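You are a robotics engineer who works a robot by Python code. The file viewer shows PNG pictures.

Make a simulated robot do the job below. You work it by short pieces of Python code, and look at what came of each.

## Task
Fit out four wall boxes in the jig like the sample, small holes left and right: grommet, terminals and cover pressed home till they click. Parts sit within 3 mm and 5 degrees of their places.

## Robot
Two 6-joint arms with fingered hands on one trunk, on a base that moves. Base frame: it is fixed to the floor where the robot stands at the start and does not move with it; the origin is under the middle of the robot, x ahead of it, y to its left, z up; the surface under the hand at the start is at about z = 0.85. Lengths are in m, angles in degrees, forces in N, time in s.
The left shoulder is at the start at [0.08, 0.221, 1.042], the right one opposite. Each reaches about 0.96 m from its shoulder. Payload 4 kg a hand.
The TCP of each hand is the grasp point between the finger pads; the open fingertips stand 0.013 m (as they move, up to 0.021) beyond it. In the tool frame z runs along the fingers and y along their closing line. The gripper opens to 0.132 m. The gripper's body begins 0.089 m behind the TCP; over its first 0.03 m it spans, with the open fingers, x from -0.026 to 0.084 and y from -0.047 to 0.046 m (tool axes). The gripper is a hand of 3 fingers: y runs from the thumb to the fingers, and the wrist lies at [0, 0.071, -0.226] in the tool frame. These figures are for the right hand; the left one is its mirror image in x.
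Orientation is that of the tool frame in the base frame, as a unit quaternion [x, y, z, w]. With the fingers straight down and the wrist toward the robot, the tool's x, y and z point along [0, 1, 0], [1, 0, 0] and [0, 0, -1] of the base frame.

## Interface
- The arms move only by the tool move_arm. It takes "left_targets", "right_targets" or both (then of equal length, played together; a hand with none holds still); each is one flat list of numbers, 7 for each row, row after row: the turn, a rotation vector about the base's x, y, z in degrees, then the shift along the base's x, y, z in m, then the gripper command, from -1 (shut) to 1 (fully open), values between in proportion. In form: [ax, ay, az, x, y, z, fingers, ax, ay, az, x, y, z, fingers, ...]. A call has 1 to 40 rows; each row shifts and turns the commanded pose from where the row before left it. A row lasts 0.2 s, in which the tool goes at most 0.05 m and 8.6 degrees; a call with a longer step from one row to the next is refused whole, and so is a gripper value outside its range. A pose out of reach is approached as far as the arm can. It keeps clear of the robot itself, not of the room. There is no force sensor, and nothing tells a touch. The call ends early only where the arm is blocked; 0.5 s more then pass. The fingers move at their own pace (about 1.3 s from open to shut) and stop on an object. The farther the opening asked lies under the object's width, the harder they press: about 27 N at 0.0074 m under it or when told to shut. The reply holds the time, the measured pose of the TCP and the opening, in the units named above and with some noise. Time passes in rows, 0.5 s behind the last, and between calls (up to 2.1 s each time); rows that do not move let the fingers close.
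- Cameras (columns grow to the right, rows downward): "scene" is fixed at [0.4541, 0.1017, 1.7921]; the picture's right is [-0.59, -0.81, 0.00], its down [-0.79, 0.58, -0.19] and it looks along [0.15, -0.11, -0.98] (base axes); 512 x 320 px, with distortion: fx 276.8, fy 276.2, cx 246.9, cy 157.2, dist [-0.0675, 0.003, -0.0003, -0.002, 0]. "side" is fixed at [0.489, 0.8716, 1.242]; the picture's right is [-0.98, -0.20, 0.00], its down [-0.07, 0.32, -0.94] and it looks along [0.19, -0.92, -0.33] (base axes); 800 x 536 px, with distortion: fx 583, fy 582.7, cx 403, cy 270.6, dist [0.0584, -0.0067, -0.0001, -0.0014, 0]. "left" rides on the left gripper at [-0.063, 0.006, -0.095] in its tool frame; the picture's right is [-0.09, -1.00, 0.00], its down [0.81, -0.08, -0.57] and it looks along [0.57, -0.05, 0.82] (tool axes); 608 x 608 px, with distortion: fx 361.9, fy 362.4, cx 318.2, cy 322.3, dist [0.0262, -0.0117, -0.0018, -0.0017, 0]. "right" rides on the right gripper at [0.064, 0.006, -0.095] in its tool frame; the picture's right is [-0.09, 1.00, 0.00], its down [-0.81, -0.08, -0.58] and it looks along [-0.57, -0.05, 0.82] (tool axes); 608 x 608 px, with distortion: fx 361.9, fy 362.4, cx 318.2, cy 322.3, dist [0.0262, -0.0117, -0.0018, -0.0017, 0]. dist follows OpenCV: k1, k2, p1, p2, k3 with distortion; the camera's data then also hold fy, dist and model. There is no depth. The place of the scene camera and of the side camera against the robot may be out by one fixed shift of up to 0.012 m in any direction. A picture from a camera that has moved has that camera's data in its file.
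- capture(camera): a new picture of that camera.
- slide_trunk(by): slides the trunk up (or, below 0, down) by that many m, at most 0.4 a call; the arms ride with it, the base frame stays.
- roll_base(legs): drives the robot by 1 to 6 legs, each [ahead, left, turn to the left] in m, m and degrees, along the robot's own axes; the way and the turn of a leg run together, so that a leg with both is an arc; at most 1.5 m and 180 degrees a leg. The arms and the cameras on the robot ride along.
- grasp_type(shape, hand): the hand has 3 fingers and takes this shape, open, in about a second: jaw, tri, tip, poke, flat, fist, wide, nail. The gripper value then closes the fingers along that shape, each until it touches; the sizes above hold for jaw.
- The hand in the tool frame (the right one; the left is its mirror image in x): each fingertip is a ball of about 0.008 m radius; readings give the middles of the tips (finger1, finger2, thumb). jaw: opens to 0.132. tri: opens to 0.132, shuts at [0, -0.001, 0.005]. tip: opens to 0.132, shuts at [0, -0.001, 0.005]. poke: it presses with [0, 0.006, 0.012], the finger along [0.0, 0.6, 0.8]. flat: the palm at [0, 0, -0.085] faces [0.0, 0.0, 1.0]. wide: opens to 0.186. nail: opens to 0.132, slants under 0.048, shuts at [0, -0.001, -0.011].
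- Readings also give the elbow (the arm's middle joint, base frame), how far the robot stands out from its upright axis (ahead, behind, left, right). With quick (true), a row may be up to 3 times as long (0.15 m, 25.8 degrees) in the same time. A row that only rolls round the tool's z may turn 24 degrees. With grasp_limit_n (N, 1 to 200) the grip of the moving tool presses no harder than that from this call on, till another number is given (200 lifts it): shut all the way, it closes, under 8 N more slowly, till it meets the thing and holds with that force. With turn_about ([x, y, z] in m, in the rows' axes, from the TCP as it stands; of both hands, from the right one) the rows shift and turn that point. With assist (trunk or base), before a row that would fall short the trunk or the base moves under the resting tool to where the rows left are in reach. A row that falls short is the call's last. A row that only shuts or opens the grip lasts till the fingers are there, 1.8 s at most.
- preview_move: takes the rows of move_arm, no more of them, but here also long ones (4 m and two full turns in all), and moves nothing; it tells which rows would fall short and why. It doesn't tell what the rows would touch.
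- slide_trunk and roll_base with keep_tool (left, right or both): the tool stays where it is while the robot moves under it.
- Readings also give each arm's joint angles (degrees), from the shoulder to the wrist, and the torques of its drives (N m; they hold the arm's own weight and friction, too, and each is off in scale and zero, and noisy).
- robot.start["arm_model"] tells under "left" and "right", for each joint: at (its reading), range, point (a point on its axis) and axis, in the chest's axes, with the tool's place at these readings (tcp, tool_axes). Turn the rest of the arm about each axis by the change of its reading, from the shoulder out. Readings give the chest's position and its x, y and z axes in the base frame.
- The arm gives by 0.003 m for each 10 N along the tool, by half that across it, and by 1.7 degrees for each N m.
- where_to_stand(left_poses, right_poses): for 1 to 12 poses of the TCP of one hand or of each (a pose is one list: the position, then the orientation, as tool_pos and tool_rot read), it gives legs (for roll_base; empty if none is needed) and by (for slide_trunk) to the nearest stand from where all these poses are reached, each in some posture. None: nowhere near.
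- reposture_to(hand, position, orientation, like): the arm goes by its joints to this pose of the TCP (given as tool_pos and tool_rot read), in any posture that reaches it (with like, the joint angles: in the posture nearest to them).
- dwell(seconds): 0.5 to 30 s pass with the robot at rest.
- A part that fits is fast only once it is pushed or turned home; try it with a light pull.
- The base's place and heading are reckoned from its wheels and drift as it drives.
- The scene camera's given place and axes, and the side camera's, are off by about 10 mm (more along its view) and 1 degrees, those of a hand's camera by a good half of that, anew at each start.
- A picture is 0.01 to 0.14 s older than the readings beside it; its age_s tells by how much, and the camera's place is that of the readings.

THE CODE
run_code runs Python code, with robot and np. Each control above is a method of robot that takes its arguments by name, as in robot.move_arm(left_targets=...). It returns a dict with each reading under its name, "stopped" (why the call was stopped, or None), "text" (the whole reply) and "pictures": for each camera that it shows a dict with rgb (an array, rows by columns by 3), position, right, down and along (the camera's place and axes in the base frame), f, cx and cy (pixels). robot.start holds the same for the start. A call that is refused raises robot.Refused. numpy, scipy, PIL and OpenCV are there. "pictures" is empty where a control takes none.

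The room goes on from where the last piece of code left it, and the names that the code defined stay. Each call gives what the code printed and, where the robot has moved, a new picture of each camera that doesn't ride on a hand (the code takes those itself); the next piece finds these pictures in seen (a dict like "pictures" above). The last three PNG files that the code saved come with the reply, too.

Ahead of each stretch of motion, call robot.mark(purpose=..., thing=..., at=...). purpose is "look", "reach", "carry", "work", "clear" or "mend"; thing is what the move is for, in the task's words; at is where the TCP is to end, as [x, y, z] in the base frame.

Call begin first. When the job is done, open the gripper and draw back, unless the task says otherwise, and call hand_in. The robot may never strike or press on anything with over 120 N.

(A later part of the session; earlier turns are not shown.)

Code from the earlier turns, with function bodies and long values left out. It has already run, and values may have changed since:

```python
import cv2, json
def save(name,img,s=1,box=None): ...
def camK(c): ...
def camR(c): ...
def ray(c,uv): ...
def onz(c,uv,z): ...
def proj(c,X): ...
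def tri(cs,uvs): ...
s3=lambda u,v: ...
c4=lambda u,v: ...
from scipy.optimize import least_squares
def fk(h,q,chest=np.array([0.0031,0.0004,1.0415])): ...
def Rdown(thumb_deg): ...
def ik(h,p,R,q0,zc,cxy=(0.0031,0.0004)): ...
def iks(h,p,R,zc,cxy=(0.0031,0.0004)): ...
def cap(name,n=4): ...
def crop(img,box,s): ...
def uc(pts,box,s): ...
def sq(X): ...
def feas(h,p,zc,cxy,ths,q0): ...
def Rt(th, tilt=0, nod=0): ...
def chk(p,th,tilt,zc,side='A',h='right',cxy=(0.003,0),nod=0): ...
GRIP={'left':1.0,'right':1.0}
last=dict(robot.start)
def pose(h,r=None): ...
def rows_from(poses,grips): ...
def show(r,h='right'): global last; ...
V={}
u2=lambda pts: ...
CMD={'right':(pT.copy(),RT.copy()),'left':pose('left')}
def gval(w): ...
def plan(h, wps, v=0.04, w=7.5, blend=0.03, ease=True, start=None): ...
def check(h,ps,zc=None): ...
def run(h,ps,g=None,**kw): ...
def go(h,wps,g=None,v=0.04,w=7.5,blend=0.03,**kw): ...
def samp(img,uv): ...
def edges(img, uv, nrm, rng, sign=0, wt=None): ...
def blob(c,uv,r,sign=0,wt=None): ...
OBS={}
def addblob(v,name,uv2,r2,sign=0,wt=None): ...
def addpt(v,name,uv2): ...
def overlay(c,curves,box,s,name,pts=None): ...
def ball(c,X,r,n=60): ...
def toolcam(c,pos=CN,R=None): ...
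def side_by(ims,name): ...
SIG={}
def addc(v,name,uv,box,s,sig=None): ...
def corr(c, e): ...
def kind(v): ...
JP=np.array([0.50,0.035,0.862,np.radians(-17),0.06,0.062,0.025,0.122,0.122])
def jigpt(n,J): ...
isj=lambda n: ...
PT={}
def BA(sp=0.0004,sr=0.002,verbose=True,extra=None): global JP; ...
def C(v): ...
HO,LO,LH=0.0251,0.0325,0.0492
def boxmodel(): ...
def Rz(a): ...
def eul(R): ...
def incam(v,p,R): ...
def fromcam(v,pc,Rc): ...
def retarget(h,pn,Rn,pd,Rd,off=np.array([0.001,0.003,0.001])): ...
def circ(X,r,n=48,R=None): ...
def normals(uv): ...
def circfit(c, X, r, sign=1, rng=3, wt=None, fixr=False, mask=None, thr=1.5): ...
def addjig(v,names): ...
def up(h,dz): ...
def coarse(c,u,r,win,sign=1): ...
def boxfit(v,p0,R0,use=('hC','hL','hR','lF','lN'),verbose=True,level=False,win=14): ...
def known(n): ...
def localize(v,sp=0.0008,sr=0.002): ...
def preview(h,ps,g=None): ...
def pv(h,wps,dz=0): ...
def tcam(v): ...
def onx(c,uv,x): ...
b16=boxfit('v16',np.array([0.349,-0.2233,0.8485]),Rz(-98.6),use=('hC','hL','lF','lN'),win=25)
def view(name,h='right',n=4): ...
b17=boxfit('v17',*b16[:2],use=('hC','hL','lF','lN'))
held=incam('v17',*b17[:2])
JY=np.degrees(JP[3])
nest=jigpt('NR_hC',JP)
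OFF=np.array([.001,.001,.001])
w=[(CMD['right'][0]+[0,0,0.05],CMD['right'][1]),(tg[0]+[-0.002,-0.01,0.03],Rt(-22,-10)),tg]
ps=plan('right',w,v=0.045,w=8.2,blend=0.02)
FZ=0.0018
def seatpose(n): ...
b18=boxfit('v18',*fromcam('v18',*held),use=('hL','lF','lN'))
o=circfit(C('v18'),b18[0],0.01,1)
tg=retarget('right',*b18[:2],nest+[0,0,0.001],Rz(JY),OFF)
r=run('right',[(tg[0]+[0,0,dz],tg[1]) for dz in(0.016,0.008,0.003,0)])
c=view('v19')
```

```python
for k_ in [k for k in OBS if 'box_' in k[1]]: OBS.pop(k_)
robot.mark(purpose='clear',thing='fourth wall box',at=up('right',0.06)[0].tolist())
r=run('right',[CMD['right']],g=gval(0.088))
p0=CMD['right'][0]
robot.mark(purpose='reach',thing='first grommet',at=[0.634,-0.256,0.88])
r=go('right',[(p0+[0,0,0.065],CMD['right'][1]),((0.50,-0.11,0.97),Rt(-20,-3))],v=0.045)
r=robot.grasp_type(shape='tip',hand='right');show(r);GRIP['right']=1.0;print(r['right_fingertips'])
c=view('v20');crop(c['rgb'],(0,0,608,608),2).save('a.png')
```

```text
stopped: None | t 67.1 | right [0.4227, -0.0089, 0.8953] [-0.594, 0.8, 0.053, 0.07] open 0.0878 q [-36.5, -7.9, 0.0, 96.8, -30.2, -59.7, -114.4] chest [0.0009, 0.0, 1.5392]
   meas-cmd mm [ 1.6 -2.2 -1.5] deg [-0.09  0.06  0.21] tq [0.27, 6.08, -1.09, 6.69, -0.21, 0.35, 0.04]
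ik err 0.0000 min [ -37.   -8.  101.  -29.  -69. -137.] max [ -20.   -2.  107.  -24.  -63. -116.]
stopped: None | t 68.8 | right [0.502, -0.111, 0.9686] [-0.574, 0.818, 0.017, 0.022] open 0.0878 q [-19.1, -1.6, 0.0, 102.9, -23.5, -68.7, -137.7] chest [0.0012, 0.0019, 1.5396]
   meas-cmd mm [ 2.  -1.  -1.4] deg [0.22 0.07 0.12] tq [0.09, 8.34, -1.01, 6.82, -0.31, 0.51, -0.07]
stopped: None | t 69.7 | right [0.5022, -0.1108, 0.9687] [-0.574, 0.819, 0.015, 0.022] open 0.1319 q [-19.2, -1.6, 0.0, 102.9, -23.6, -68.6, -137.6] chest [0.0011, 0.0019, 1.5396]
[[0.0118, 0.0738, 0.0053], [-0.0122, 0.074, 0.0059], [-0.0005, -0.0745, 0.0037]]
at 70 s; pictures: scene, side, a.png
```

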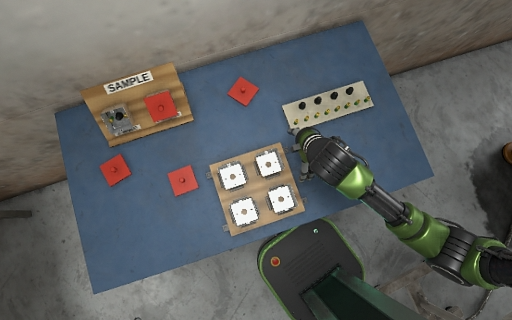

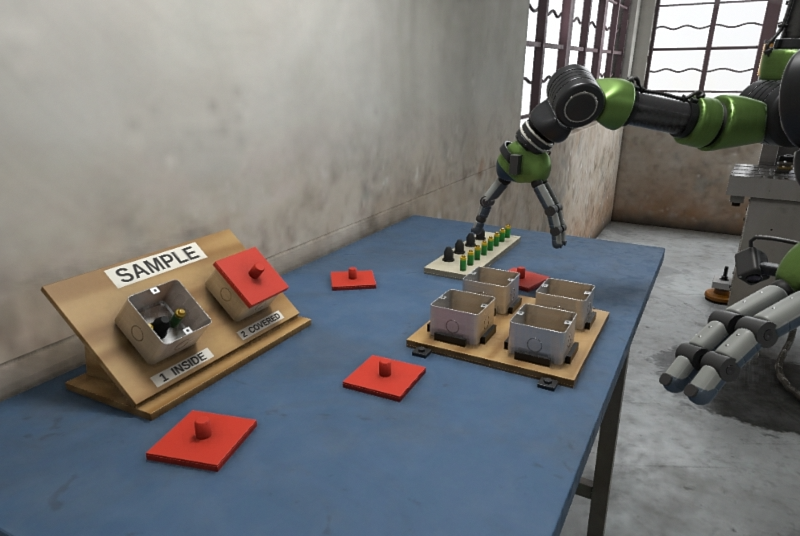

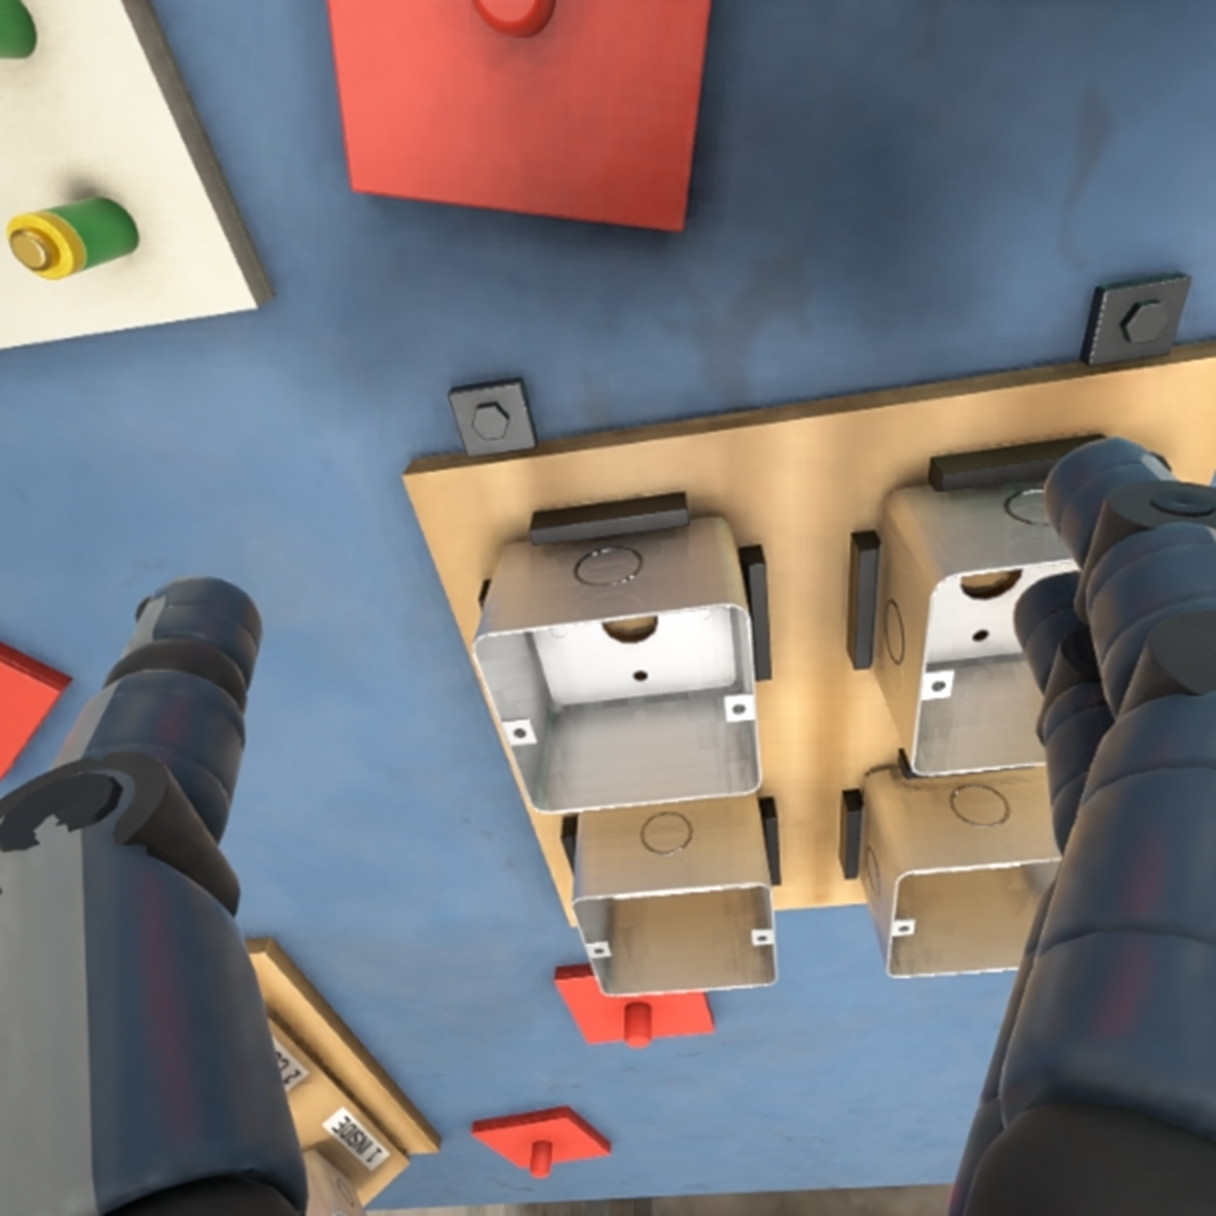

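```python
r=go('right',[((0.628,-0.25,0.945),Rt(-22,0)),((0.6345,-0.2555,0.915),Rt(-22,0))],g=gval(0.030),v=0.04)
print(r['right_fingertips'])
c=view('v21');crop(c['rgb'],(0,0,608,608),2).save('a.png')
Dn=cap('side',8);crop(Dn['rgb'],(400,140,510,280),8).save('b.png')
```

```text
ik err 0.0000 min [ -17.   -0.   70.  -23.  -68. -153.] max [   1.   17.  101.  -17.  -51. -140.]
stopped: None | t 71.7 | right [0.6336, -0.2574, 0.917] [-0.561, 0.828, 0.002, 0.001] open 0.0312 q [1.3, 17.1, 0.0, 70.9, -16.6, -51.0, -153.2] chest [0.0017, 0.0016, 1.5396]
   meas-cmd mm [-0.9 -1.9  2. ] deg [0.25 0.03 0.24] tq [-0.47, 13.4, -1.14, 6.92, -0.22, 0.5, 0.04]
[[0.0118, 0.021, 0.0039], [-0.0113, 0.0226, 0.0044], [0.0, -0.02, 0.0019]]
at 72 s; pictures: scene, side, a.png, b.png
```

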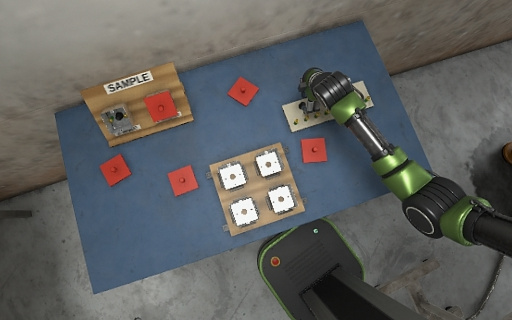

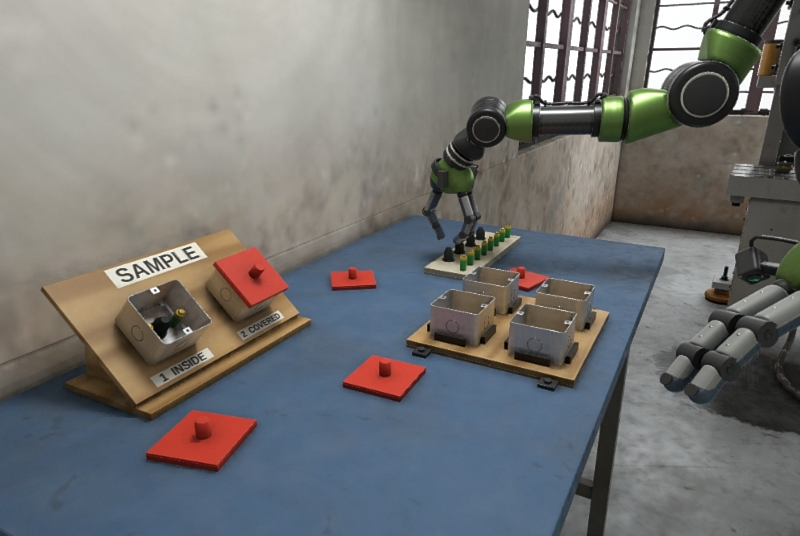

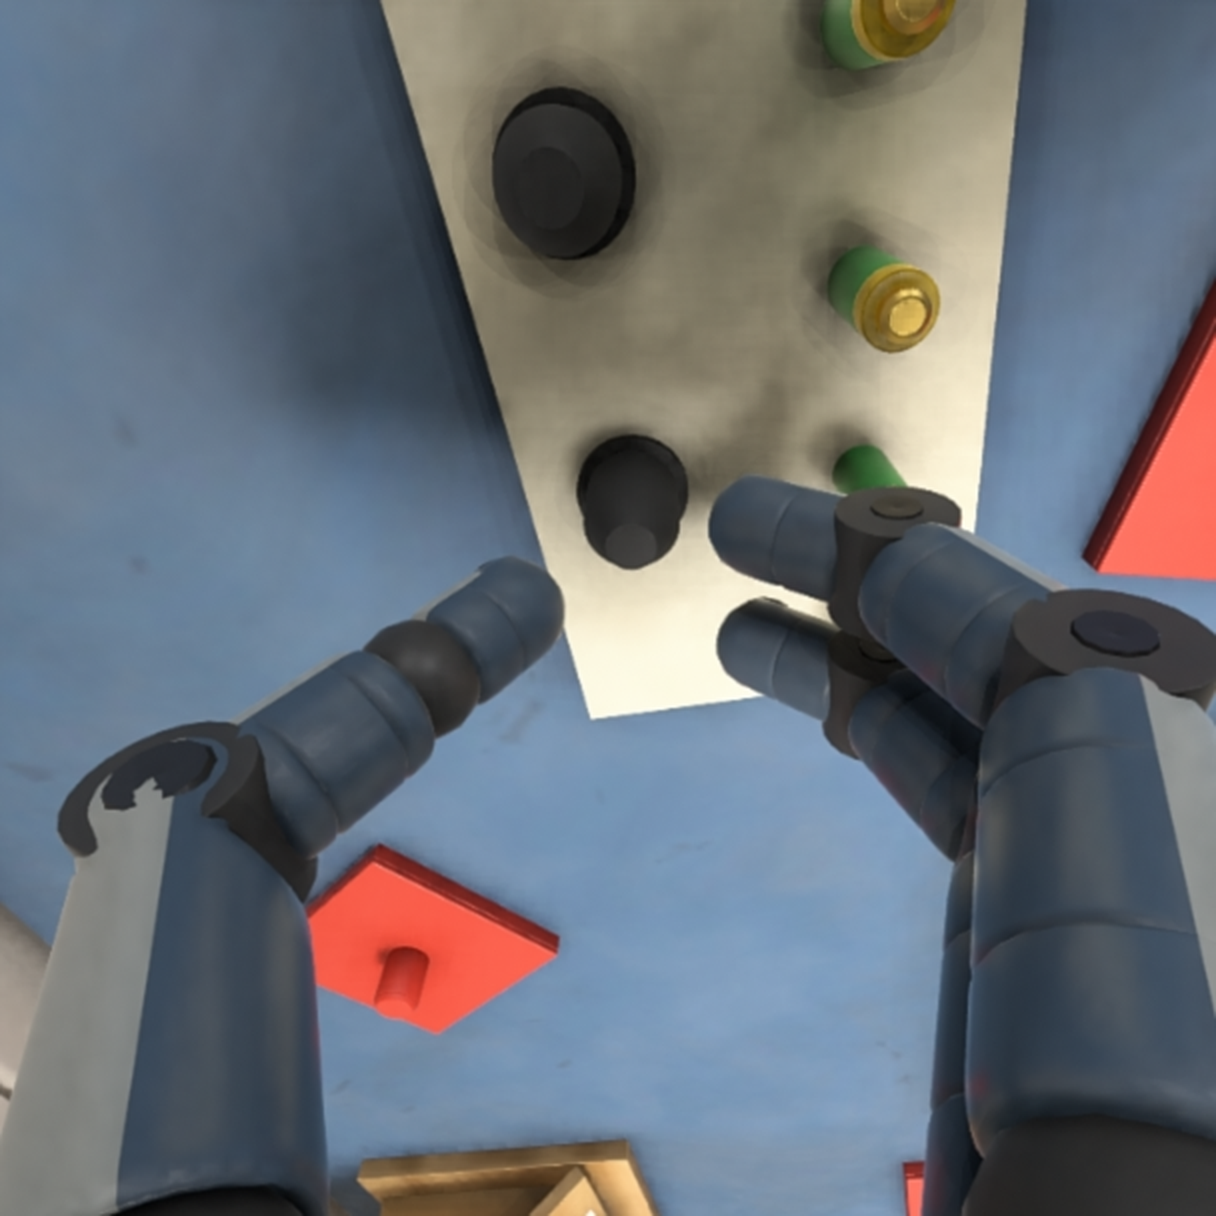

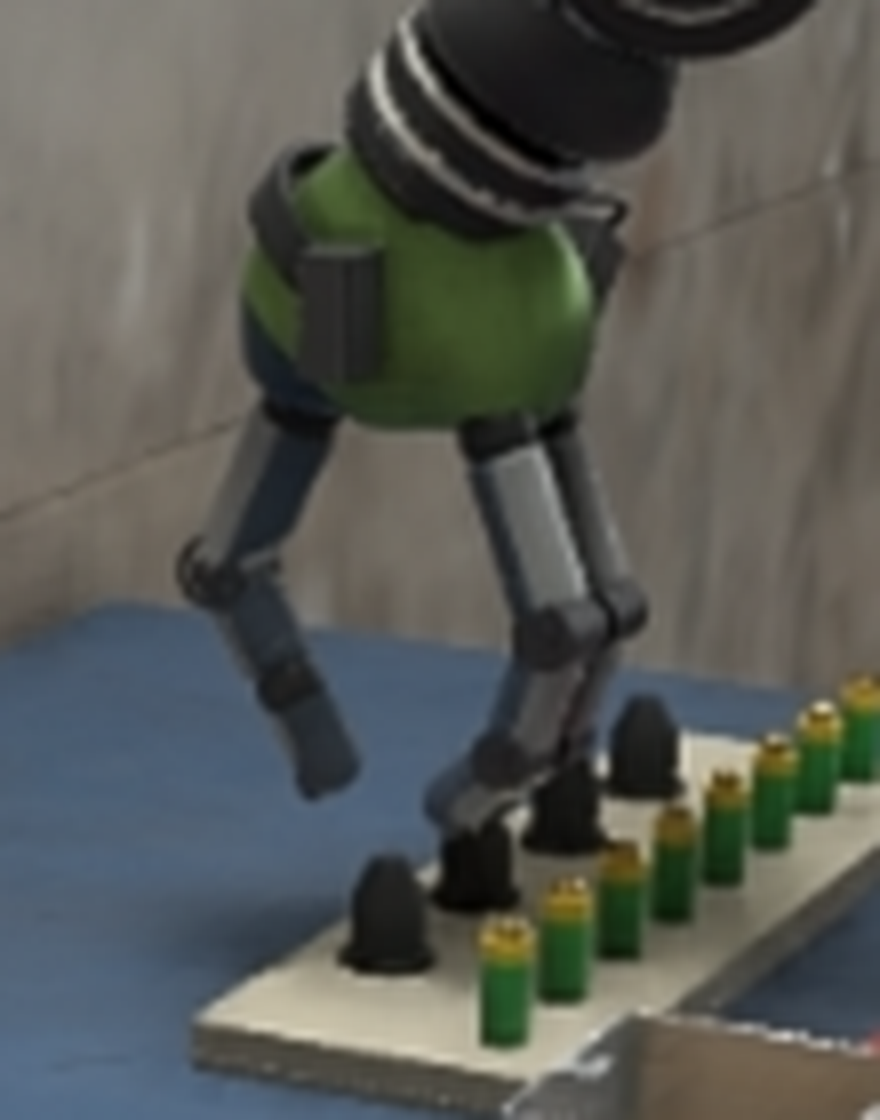

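```python
addc('v20','trayNL',(257,308),(0,0),2,0.6);addc('v20','jFR',(403,476),(0,0),2,0.6);addc('v20','c3a',(352,191),(0,0),2,0.6);addc('v20','c3d',(683,232),(0,0),2,0.6)
addc('v21','trayFL',(591,718),(0,0),2,0.6);addc('v21','c3a',(1098,571),(0,0),2,0.6);addc('v21','c2b',(558,952),(0,0),2,0.7)
OBS.pop(('v1','c2a'));OBS.pop(('v2','c2a'));OBS.pop(('v1','c2b'));OBS.pop(('v2','c2b'));PT.pop('c2a');PT.pop('c2b')
addblob('v21','g1',(631,545),22,-1);SIG[('v21','g1')]=0.6
for v,n,a,r_ in[('v1','t1',(503,690),8),('v1','t2',(599,714),8),('v1','t3',(694,737),8),('v1','t4',(788,759),8),('v1','t5',(882,783),8),('v1','t6',(977,805),8),('v21','t3',(907,316),18),('v20','t1',(31,248),18)]:
    addblob(v,n,a,r_,-1);SIG[(v,n)]=0.4
BA(sp=0.0007,sr=0.003)
for n in PT:
    if n[0] in 'gt': print(n,PT[n])
tc=tcam('v21')
print('f1 caps',onx(tc,u2([(897,508),(1115,633)]),0.022),'thumb',onx(tc,u2([(160,775)]),0.011),onx(tc,u2([(422,675)]),0.0))
overlay(tc,[proj(tc,ball(tc,np.array(t),0.008)) for t in V['v21']['read']['right_fingertips']],np.array([150,200,520,420]),4,'a.png')
```

```text
v21 g1 [315.09 271.5 ] moved [-0.2 -0.8] r 11.18 res 0.23
v1 t1 [251.31 344.85] moved [0.1 0.1] r 3.40 res 0.04
v1 t2 [299.23 356.6 ] moved [-0.  -0.1] r 3.34 res 0.02
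v1 t3 [346.69 368.23] moved [-0.1 -0. ] r 3.27 res 0.04
v1 t4 [393.6  379.44] moved [-0.2  0.2] r 3.13 res 0.05
v1 t5 [440.96 391.15] moved [ 0.2 -0.1] r 3.35 res 0.06
v1 t6 [488.83 403.2 ] moved [0.6 1. ] r 3.77 res 0.06
v21 t3 [453.27 158.17] moved [0.  0.4] r 8.86 res 0.11
v20 t1 [ 14.54 124.26] moved [-0.7  0.5] r 7.19 res 0.22
cost 65.4 dof 175
right [ 1.6   3.53 -5.01] [ 0.06 -0.45 -0.23] sd [0.51 0.95 1.73] [0.1  0.09 0.1 ]
left [0. 0. 0.] [0. 0. 0.] sd [5. 5. 5.] [0.57 0.57 0.57]
S [-8.41 11.84 28.34] [ 0.48  0.31 -0.98] sd [7.85 5.81 2.83] [0.36 0.49 0.13]
D [-13.63   5.99   2.67] [ 0.05  0.36 -0.25] sd [2.23 2.58 2.6 ] [0.11 0.13 0.11]
jig [ 0.4959  0.0353  0.8613 -0.2923  0.06    0.062   0.025   0.1201  0.1249] -16.75 sd [0.0006 0.0004 0.0019 0.0018 0.0002 0.0001 0.0001 0.0003 0.0003]
D   rms 0.21 []
S   rms 0.17 []
v1 [-0.68 -0.06  0.2 ] [-0.01 -0.01 -0.  ] rms 0.30 []
v10 [-0.06  0.06 -0.08] [ 0.04  0.02 -0.06] rms 0.14 []
v11 [ 0.06 -0.24  0.36] [ 0.08 -0.05 -0.11] rms 0.05 []
v12 [-0.16 -0.24  0.03] [-0.04  0.05  0.04] rms 0.03 []
v14 [0.16 0.16 0.11] [-0.03 -0.    0.02] rms 0.08 []
v16 [-0.26 -0.21 -0.33] [-0.02  0.02  0.09] rms 0.35 []
v18 [ 0.15  0.47 -0.51] [-0.07  0.06 -0.02] rms 0.36 []
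v2 [ 0.47  0.2  -0.12] [ 0.03  0.03 -0.07] rms 0.16 []
v20 [-0.19 -0.25 -0.33] [ 0.1  -0.04 -0.04] rms 0.29 []
v21 [0.27 0.34 0.78] [-0.08  0.01  0.07] rms 0.24 []
v3 [ 0.51  0.06 -0.21] [-0.07 -0.01  0.  ] rms 0.03 []
v5 [ 0.6  -0.03  0.13] [0.04 0.03 0.07] rms 0.35 []
v6 [ 0.12 -0.12  0.58] [ 0.03 -0.01 -0.02] rms 0.06 []
v7 [-0.95 -0.06 -0.72] [ 0.02 -0.14  0.03] rms 0.10 []
g1 [ 0.6335 -0.2569  0.889 ]
g2 [ 0.617  -0.314   0.8877]
g3 [ 0.5988 -0.372   0.8889]
trayFL [ 0.6751 -0.2021  0.8621]
trayNL [ 0.5796 -0.1729  0.8619]
trayNR [ 0.4894 -0.4708  0.8632]
t1 [ 0.5981 -0.2016  0.8924]
t3 [ 0.5763 -0.2739  0.8929]
f1 caps [[ 0.022   0.036  -0.015 ]
 [ 0.022   0.0474 -0.045 ]] thumb [[ 0.011  -0.051  -0.0437]] [[ 0.     -0.0324 -0.0134]]
at 72 s; pictures: a.png
```

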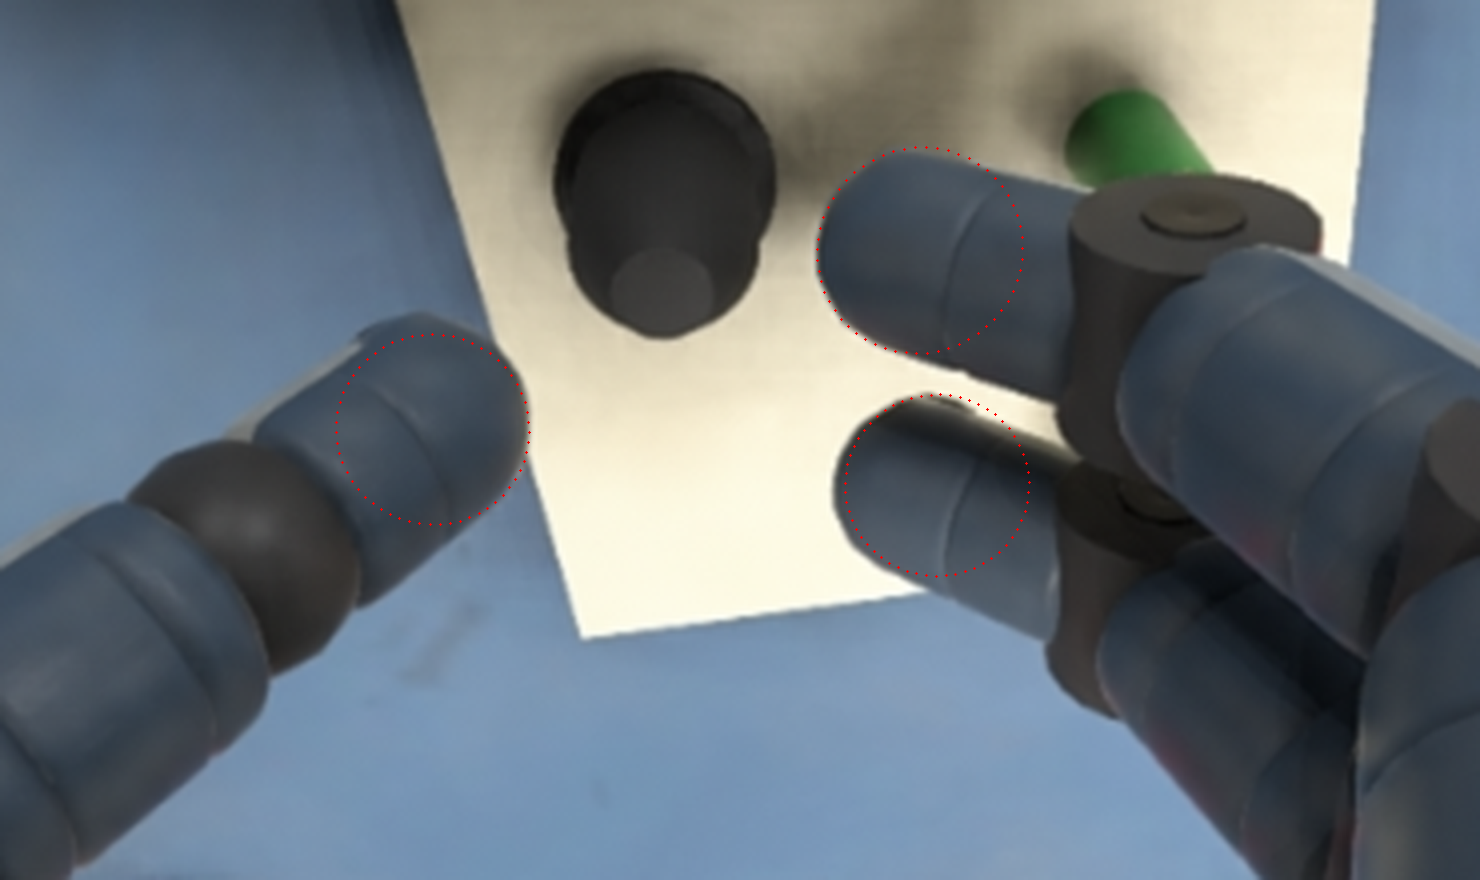

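```python
for v,pts in[('v1',[(1180,503),(1240,650)]),('v2',[(1153,510)]),('v8',[(1133,508)]),('v12',[(1101,505)]),('v11',[(1041,507),(1225,650)]),('v21',[(897,508),(1115,633)])]:
    X=onx(tcam(v),u2(pts),0.022)[:,1:];t=np.array(V[v]['read']['right_fingertips'][0][1:])
    print(v,t,X.round(4).tolist(),'distal',round(np.linalg.norm(t-X[0]),4),round(np.degrees(np.arctan2(*(t-X[0])))),('mid',round(np.linalg.norm(X[0]-X[1]),4),round(np.degrees(np.arctan2(*(X[0]-X[1]))))) if len(X)>1 else '')
# box rim from v3
c=C('v3');p,R,_=boxfit('v3',PT['b1_hC'],Rz(12.7))
def rrect(a,r,z,n=12):
    o=[]
    for k in range(4):
        Rk=Rz(90*k)
        o+=[Rk@np.array([a,y,z]) for y in np.linspace(-(a-r),a-r,n)]
        o+=[Rk@np.array([a-r+r*np.cos(t),a-r+r*np.sin(t),z]) for t in np.linspace(0,np.pi/2,6)[1:-1]]
    return np.array(o)
overlay(c,[proj(c,p+rrect(0.0375,0.005,LH)@R.T),(proj(c,p+rrect(0.0363,0.004,LH)@R.T),'lime')],np.array([160,140,460,440]),4.5,'a.png')
c=C('v16');p,R,_=boxfit('v16',np.array([0.3523,-0.2218,0.849]),Rz(-98.5),use=('hC','hL','lF','lN'))
overlay(c,[proj(c,p+rrect(0.0375,0.005,LH)@R.T),(proj(c,p+rrect(0.0363,0.004,LH)@R.T),'lime')],np.array([180,90,450,350]),4.5,'b.png')
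```

```text
v1 [0.0743 0.0048] [[0.0672, -0.0204], [0.0559, -0.0488]] distal 0.0261 16 ('mid', np.float64(0.0306), 22)
v2 [0.0639 0.0052] [[0.0636, -0.0215]] distal 0.0267 1 
v8 [0.0604 0.006 ] [[0.0618, -0.0206]] distal 0.0266 -3 
v12 [0.0532 0.0051] [[0.0589, -0.0191]] distal 0.0249 -13 
v11 [0.0428 0.005 ] [[0.0523, -0.0182], [0.0548, -0.0486]] distal 0.0251 -22 ('mid', np.float64(0.0305), -5)
v21 [0.021  0.0039] [[0.036, -0.015], [0.0474, -0.045]] distal 0.0242 -38 ('mid', np.float64(0.032), -21)
v3 box [ 0.7631 -0.2807  0.85  ] yaw,pitch,roll [12.73 -0.04  0.06] rms 0.08
v16 box [ 0.3519 -0.2217  0.8497] yaw,pitch,roll [-98.52  -0.05  -0.23] rms 0.15
at 72 s; pictures: a.png, b.png
```

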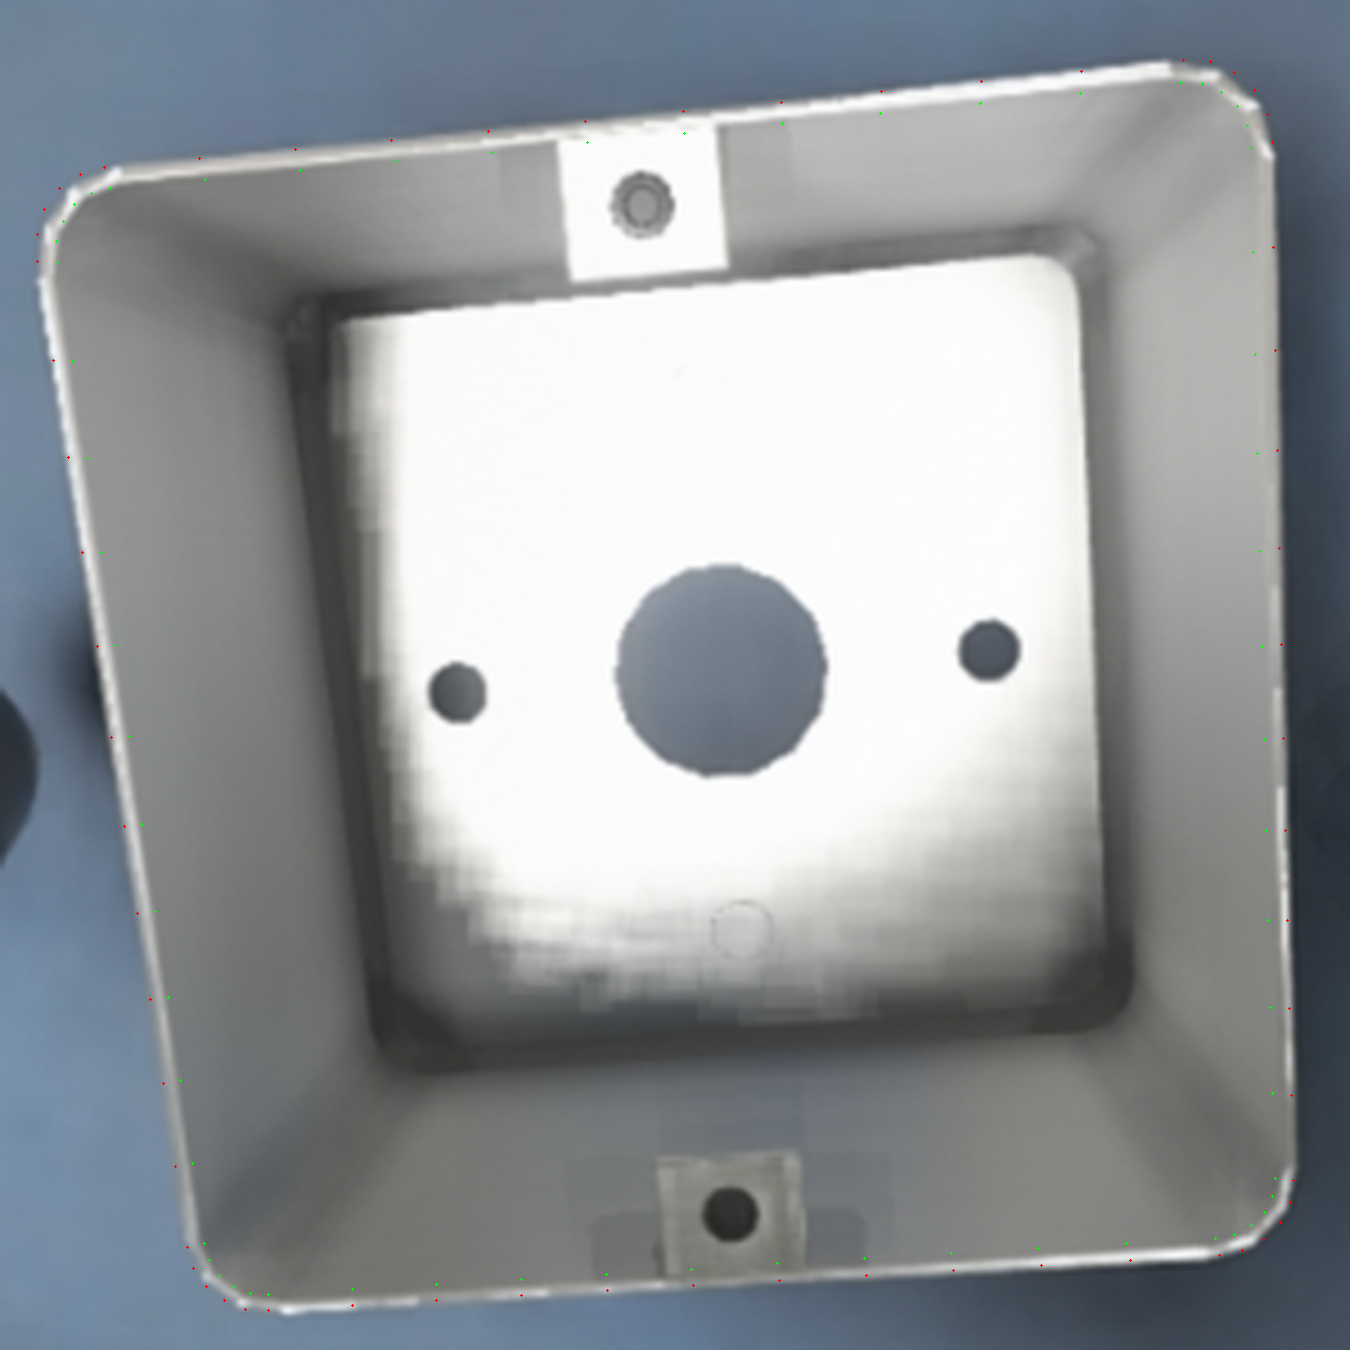

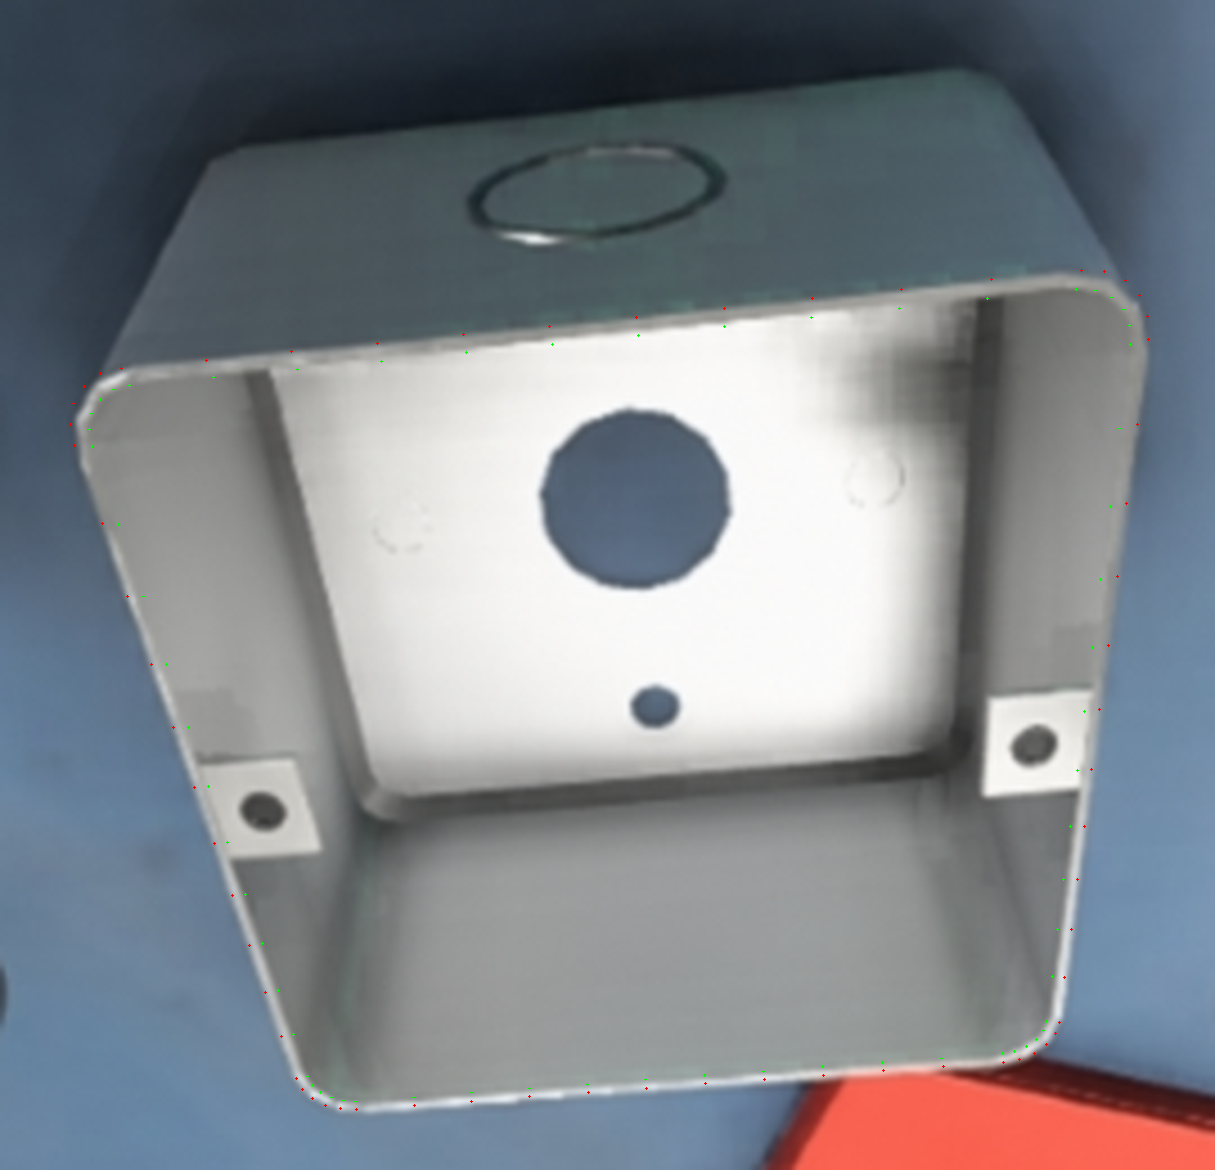

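```python
def sil(c,prof,p,R,step=1.5):
    # outline of a turned part; prof = [(r,z),...]; returns segment index, share along it, angle, pixels and outward normals
    ang=np.linspace(0,2*np.pi,120,endpoint=False);hulls=[];cand=[]
    for i in range(len(prof)-1):
        (r0,z0),(r1,z1)=prof[i],prof[i+1]
        A=np.r_[np.c_[r0*np.cos(ang),r0*np.sin(ang),0*ang+z0],np.c_[r1*np.cos(ang),r1*np.sin(ang),0*ang+z1]]
        uv=proj(c,p+A@R.T);h=cv2.convexHull(uv.astype(np.float32),returnPoints=False)[:,0];H=uv[h];hulls.append(H.astype(np.float32));ctr=H.mean(0)
        for a,b in zip(h,np.roll(h,-1)):
            d=uv[b]-uv[a];L=np.linalg.norm(d)
            if L<1e-6: continue
            n=np.array([d[1],-d[0]])/L
            if n@(uv[a]-ctr)<0: n=-n
            m=max(1,int(L/step))
            for t in (np.arange(m)+.5)/m:
                sa,sb=a//120,b//120;an=np.angle(np.exp(1j*ang[a%120])*(1-t)+np.exp(1j*ang[b%120])*t)
                cand.append((i,sa*(1-t)+sb*t,an,*(uv[a]+t*d),*n))
    out=[];lastp=None
    for k in cand:
        q=(k[3]+0.15*k[5],k[4]+0.15*k[6])
        if lastp is not None and np.hypot(k[3]-lastp[0],k[4]-lastp[1])<step*0.8: continue
        if all(cv2.pointPolygonTest(H,q,False)<0 for H in hulls): out.append(k);lastp=k[3:5]
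    return np.array(out)
def silpts(Sx,prof,p,R):
    pr=np.array(prof);i=Sx[:,0].astype(int);rz=pr[i]*(1-Sx[:,1:2])+pr[i+1]*Sx[:,1:2]
    return p+np.c_[rz[:,0]*np.cos(Sx[:,2]),rz[:,0]*np.sin(Sx[:,2]),rz[:,1]]@R.T
def silfit(items,model,x0,prior,rngs=(4,3,2,1.5),thr=3):
    # items: (camera, key, edge weight, mask); model(x,key)->prof,p,R
    x=np.array(x0,float)
    for rng in rngs:
        dat=[]
        for c,key,wt,mask in items:
            Sx=sil(c,*model(x,key));Sx=Sx[(Sx[:,3]>5)&(Sx[:,3]<c['rgb'].shape[1]-5)&(Sx[:,4]>5)&(Sx[:,4]<c['rgb'].shape[0]-5)]
            if mask is not None: Sx=Sx[mask(Sx)]
            E,s=edges(c['rgb'],Sx[:,3:5],Sx[:,5:7],rng,0,wt);ok=s>thr;dat.append((c,key,Sx[ok],E[ok]))
        def f(y):
            return np.concatenate([np.sum((proj(c,silpts(Sx,*model(y,key)))-E)*Sx[:,5:7],1) for c,key,Sx,E in dat]+[0.3*(y-np.array(x0))/np.array(prior)])
        rr=least_squares(f,x,loss='cauchy',f_scale=0.4,x_scale=np.array(prior));x=rr.x
    n=len(rr.fun)-len(x);sd=np.sqrt(np.diag(np.linalg.inv(rr.jac.T@rr.jac)))*0.5
    return x,sd,float(np.median(np.abs(rr.fun[:n]))),n,dat
ZTRAY=0.8622
def gprof(x): return [(x[0],0),(x[0],x[1]),(x[2],x[1]+1e-4),(x[2],x[3]),(x[4],x[5])]
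def gm(x,key): return gprof(x[:6]),np.r_[PT[key[0]][:2]+x[6+2*key[1]:8+2*key[1]],ZTRAY],np.eye(3)
W1=[1/3]*3
items=[(C('v21'),('g1',0),W1,None),(C('v21'),('g2',1),W1,None),(C('v2'),('g1',2),W1,None),(C('v2'),('g2',3),W1,None),(C('v17'),('g1',4),W1,None),(C('v16'),('g1',5),W1,None)]
x,sd,res,n,dat=silfit(items,gm,[.012,.002,.009,.018,.0047,.027]+[0]*12,[.003]*6+[.0007]*12)
print('grommet',(x*1000).round(2),(sd*1000).round(2),res,n);GP=gprof(x)
def dshow(dat,model,x,name,W=380):
    ims=[]
    for c,key,Sx,E in dat:
        uv=proj(c,silpts(Sx,*model(x,key)));m=(uv.min(0)+uv.max(0))/2;h=int(np.ptp(uv,axis=0).max()/2+10);box=np.r_[m.astype(int)-h,m.astype(int)+h]
        ims.append(overlay(c,[uv],box,W/2/h,None))
    side_by(ims,name)
dshow(dat,gm,x,'a.png',260)
def tprof(x): return [(x[0],0),(x[0],x[1]),(x[2],x[1]+1e-4),(x[2],x[3]),(x[4],x[3]+1e-4),(x[4],x[5])]
for i in(2,4,5,6,7,8): PT['t%d'%i]=PT['t1']+(PT['t3']-PT['t1'])/2*(i-1)
def tm(x,key): return tprof(x[:6]),np.r_[PT[key[0]][:2]+x[6+2*key[1]:8+2*key[1]],ZTRAY],np.eye(3)
WB=[0,0,1.]
items=[(C('v21'),('t3',0),WB,None),(C('v20'),('t1',1),WB,None),(C('v2'),('t1',2),WB,None),(C('v2'),('t2',3),WB,None),(C('v17'),('t1',4),WB,None),(C('v17'),('t3',5),WB,None)]
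x,sd,res,n,dat=silfit(items,tm,[.0055,.023,.006,.028,.003,.0305]+[0]*12,[.002]*6+[.0007]*12)
print('terminal',(x*1000).round(2),(sd*1000).round(2),res,n);TP=tprof(x)
dshow(dat,tm,x,'b.png',260)
```

```text
grommet [12.43  2.47  9.88 17.69  4.94 27.7   0.26  0.11  0.53  0.36 -0.05  0.05  0.24  0.25  1.79 -0.95 -0.45  0.08] [0.02 0.16 0.03 0.13 0.1  0.15 0.03 0.04 0.02 0.02 0.07 0.04 0.07 0.04 0.32 0.1  0.27 0.11] 0.08340945273111354 816
terminal [ 6.   21.06  6.08 27.34  2.64 28.18  0.04 -0.09  0.08  0.14 -0.07  0.29 -0.3   0.08  1.24 -0.37  0.64 -1.08] [0.02 0.26 0.02 0.08 3.31 0.91 0.03 0.04 0.07 0.03 0.09 0.06 0.14 0.06 0.32 0.07 0.31 0.09] 0.12562043090221744 630
at 72 s; pictures: a.png, b.png
```

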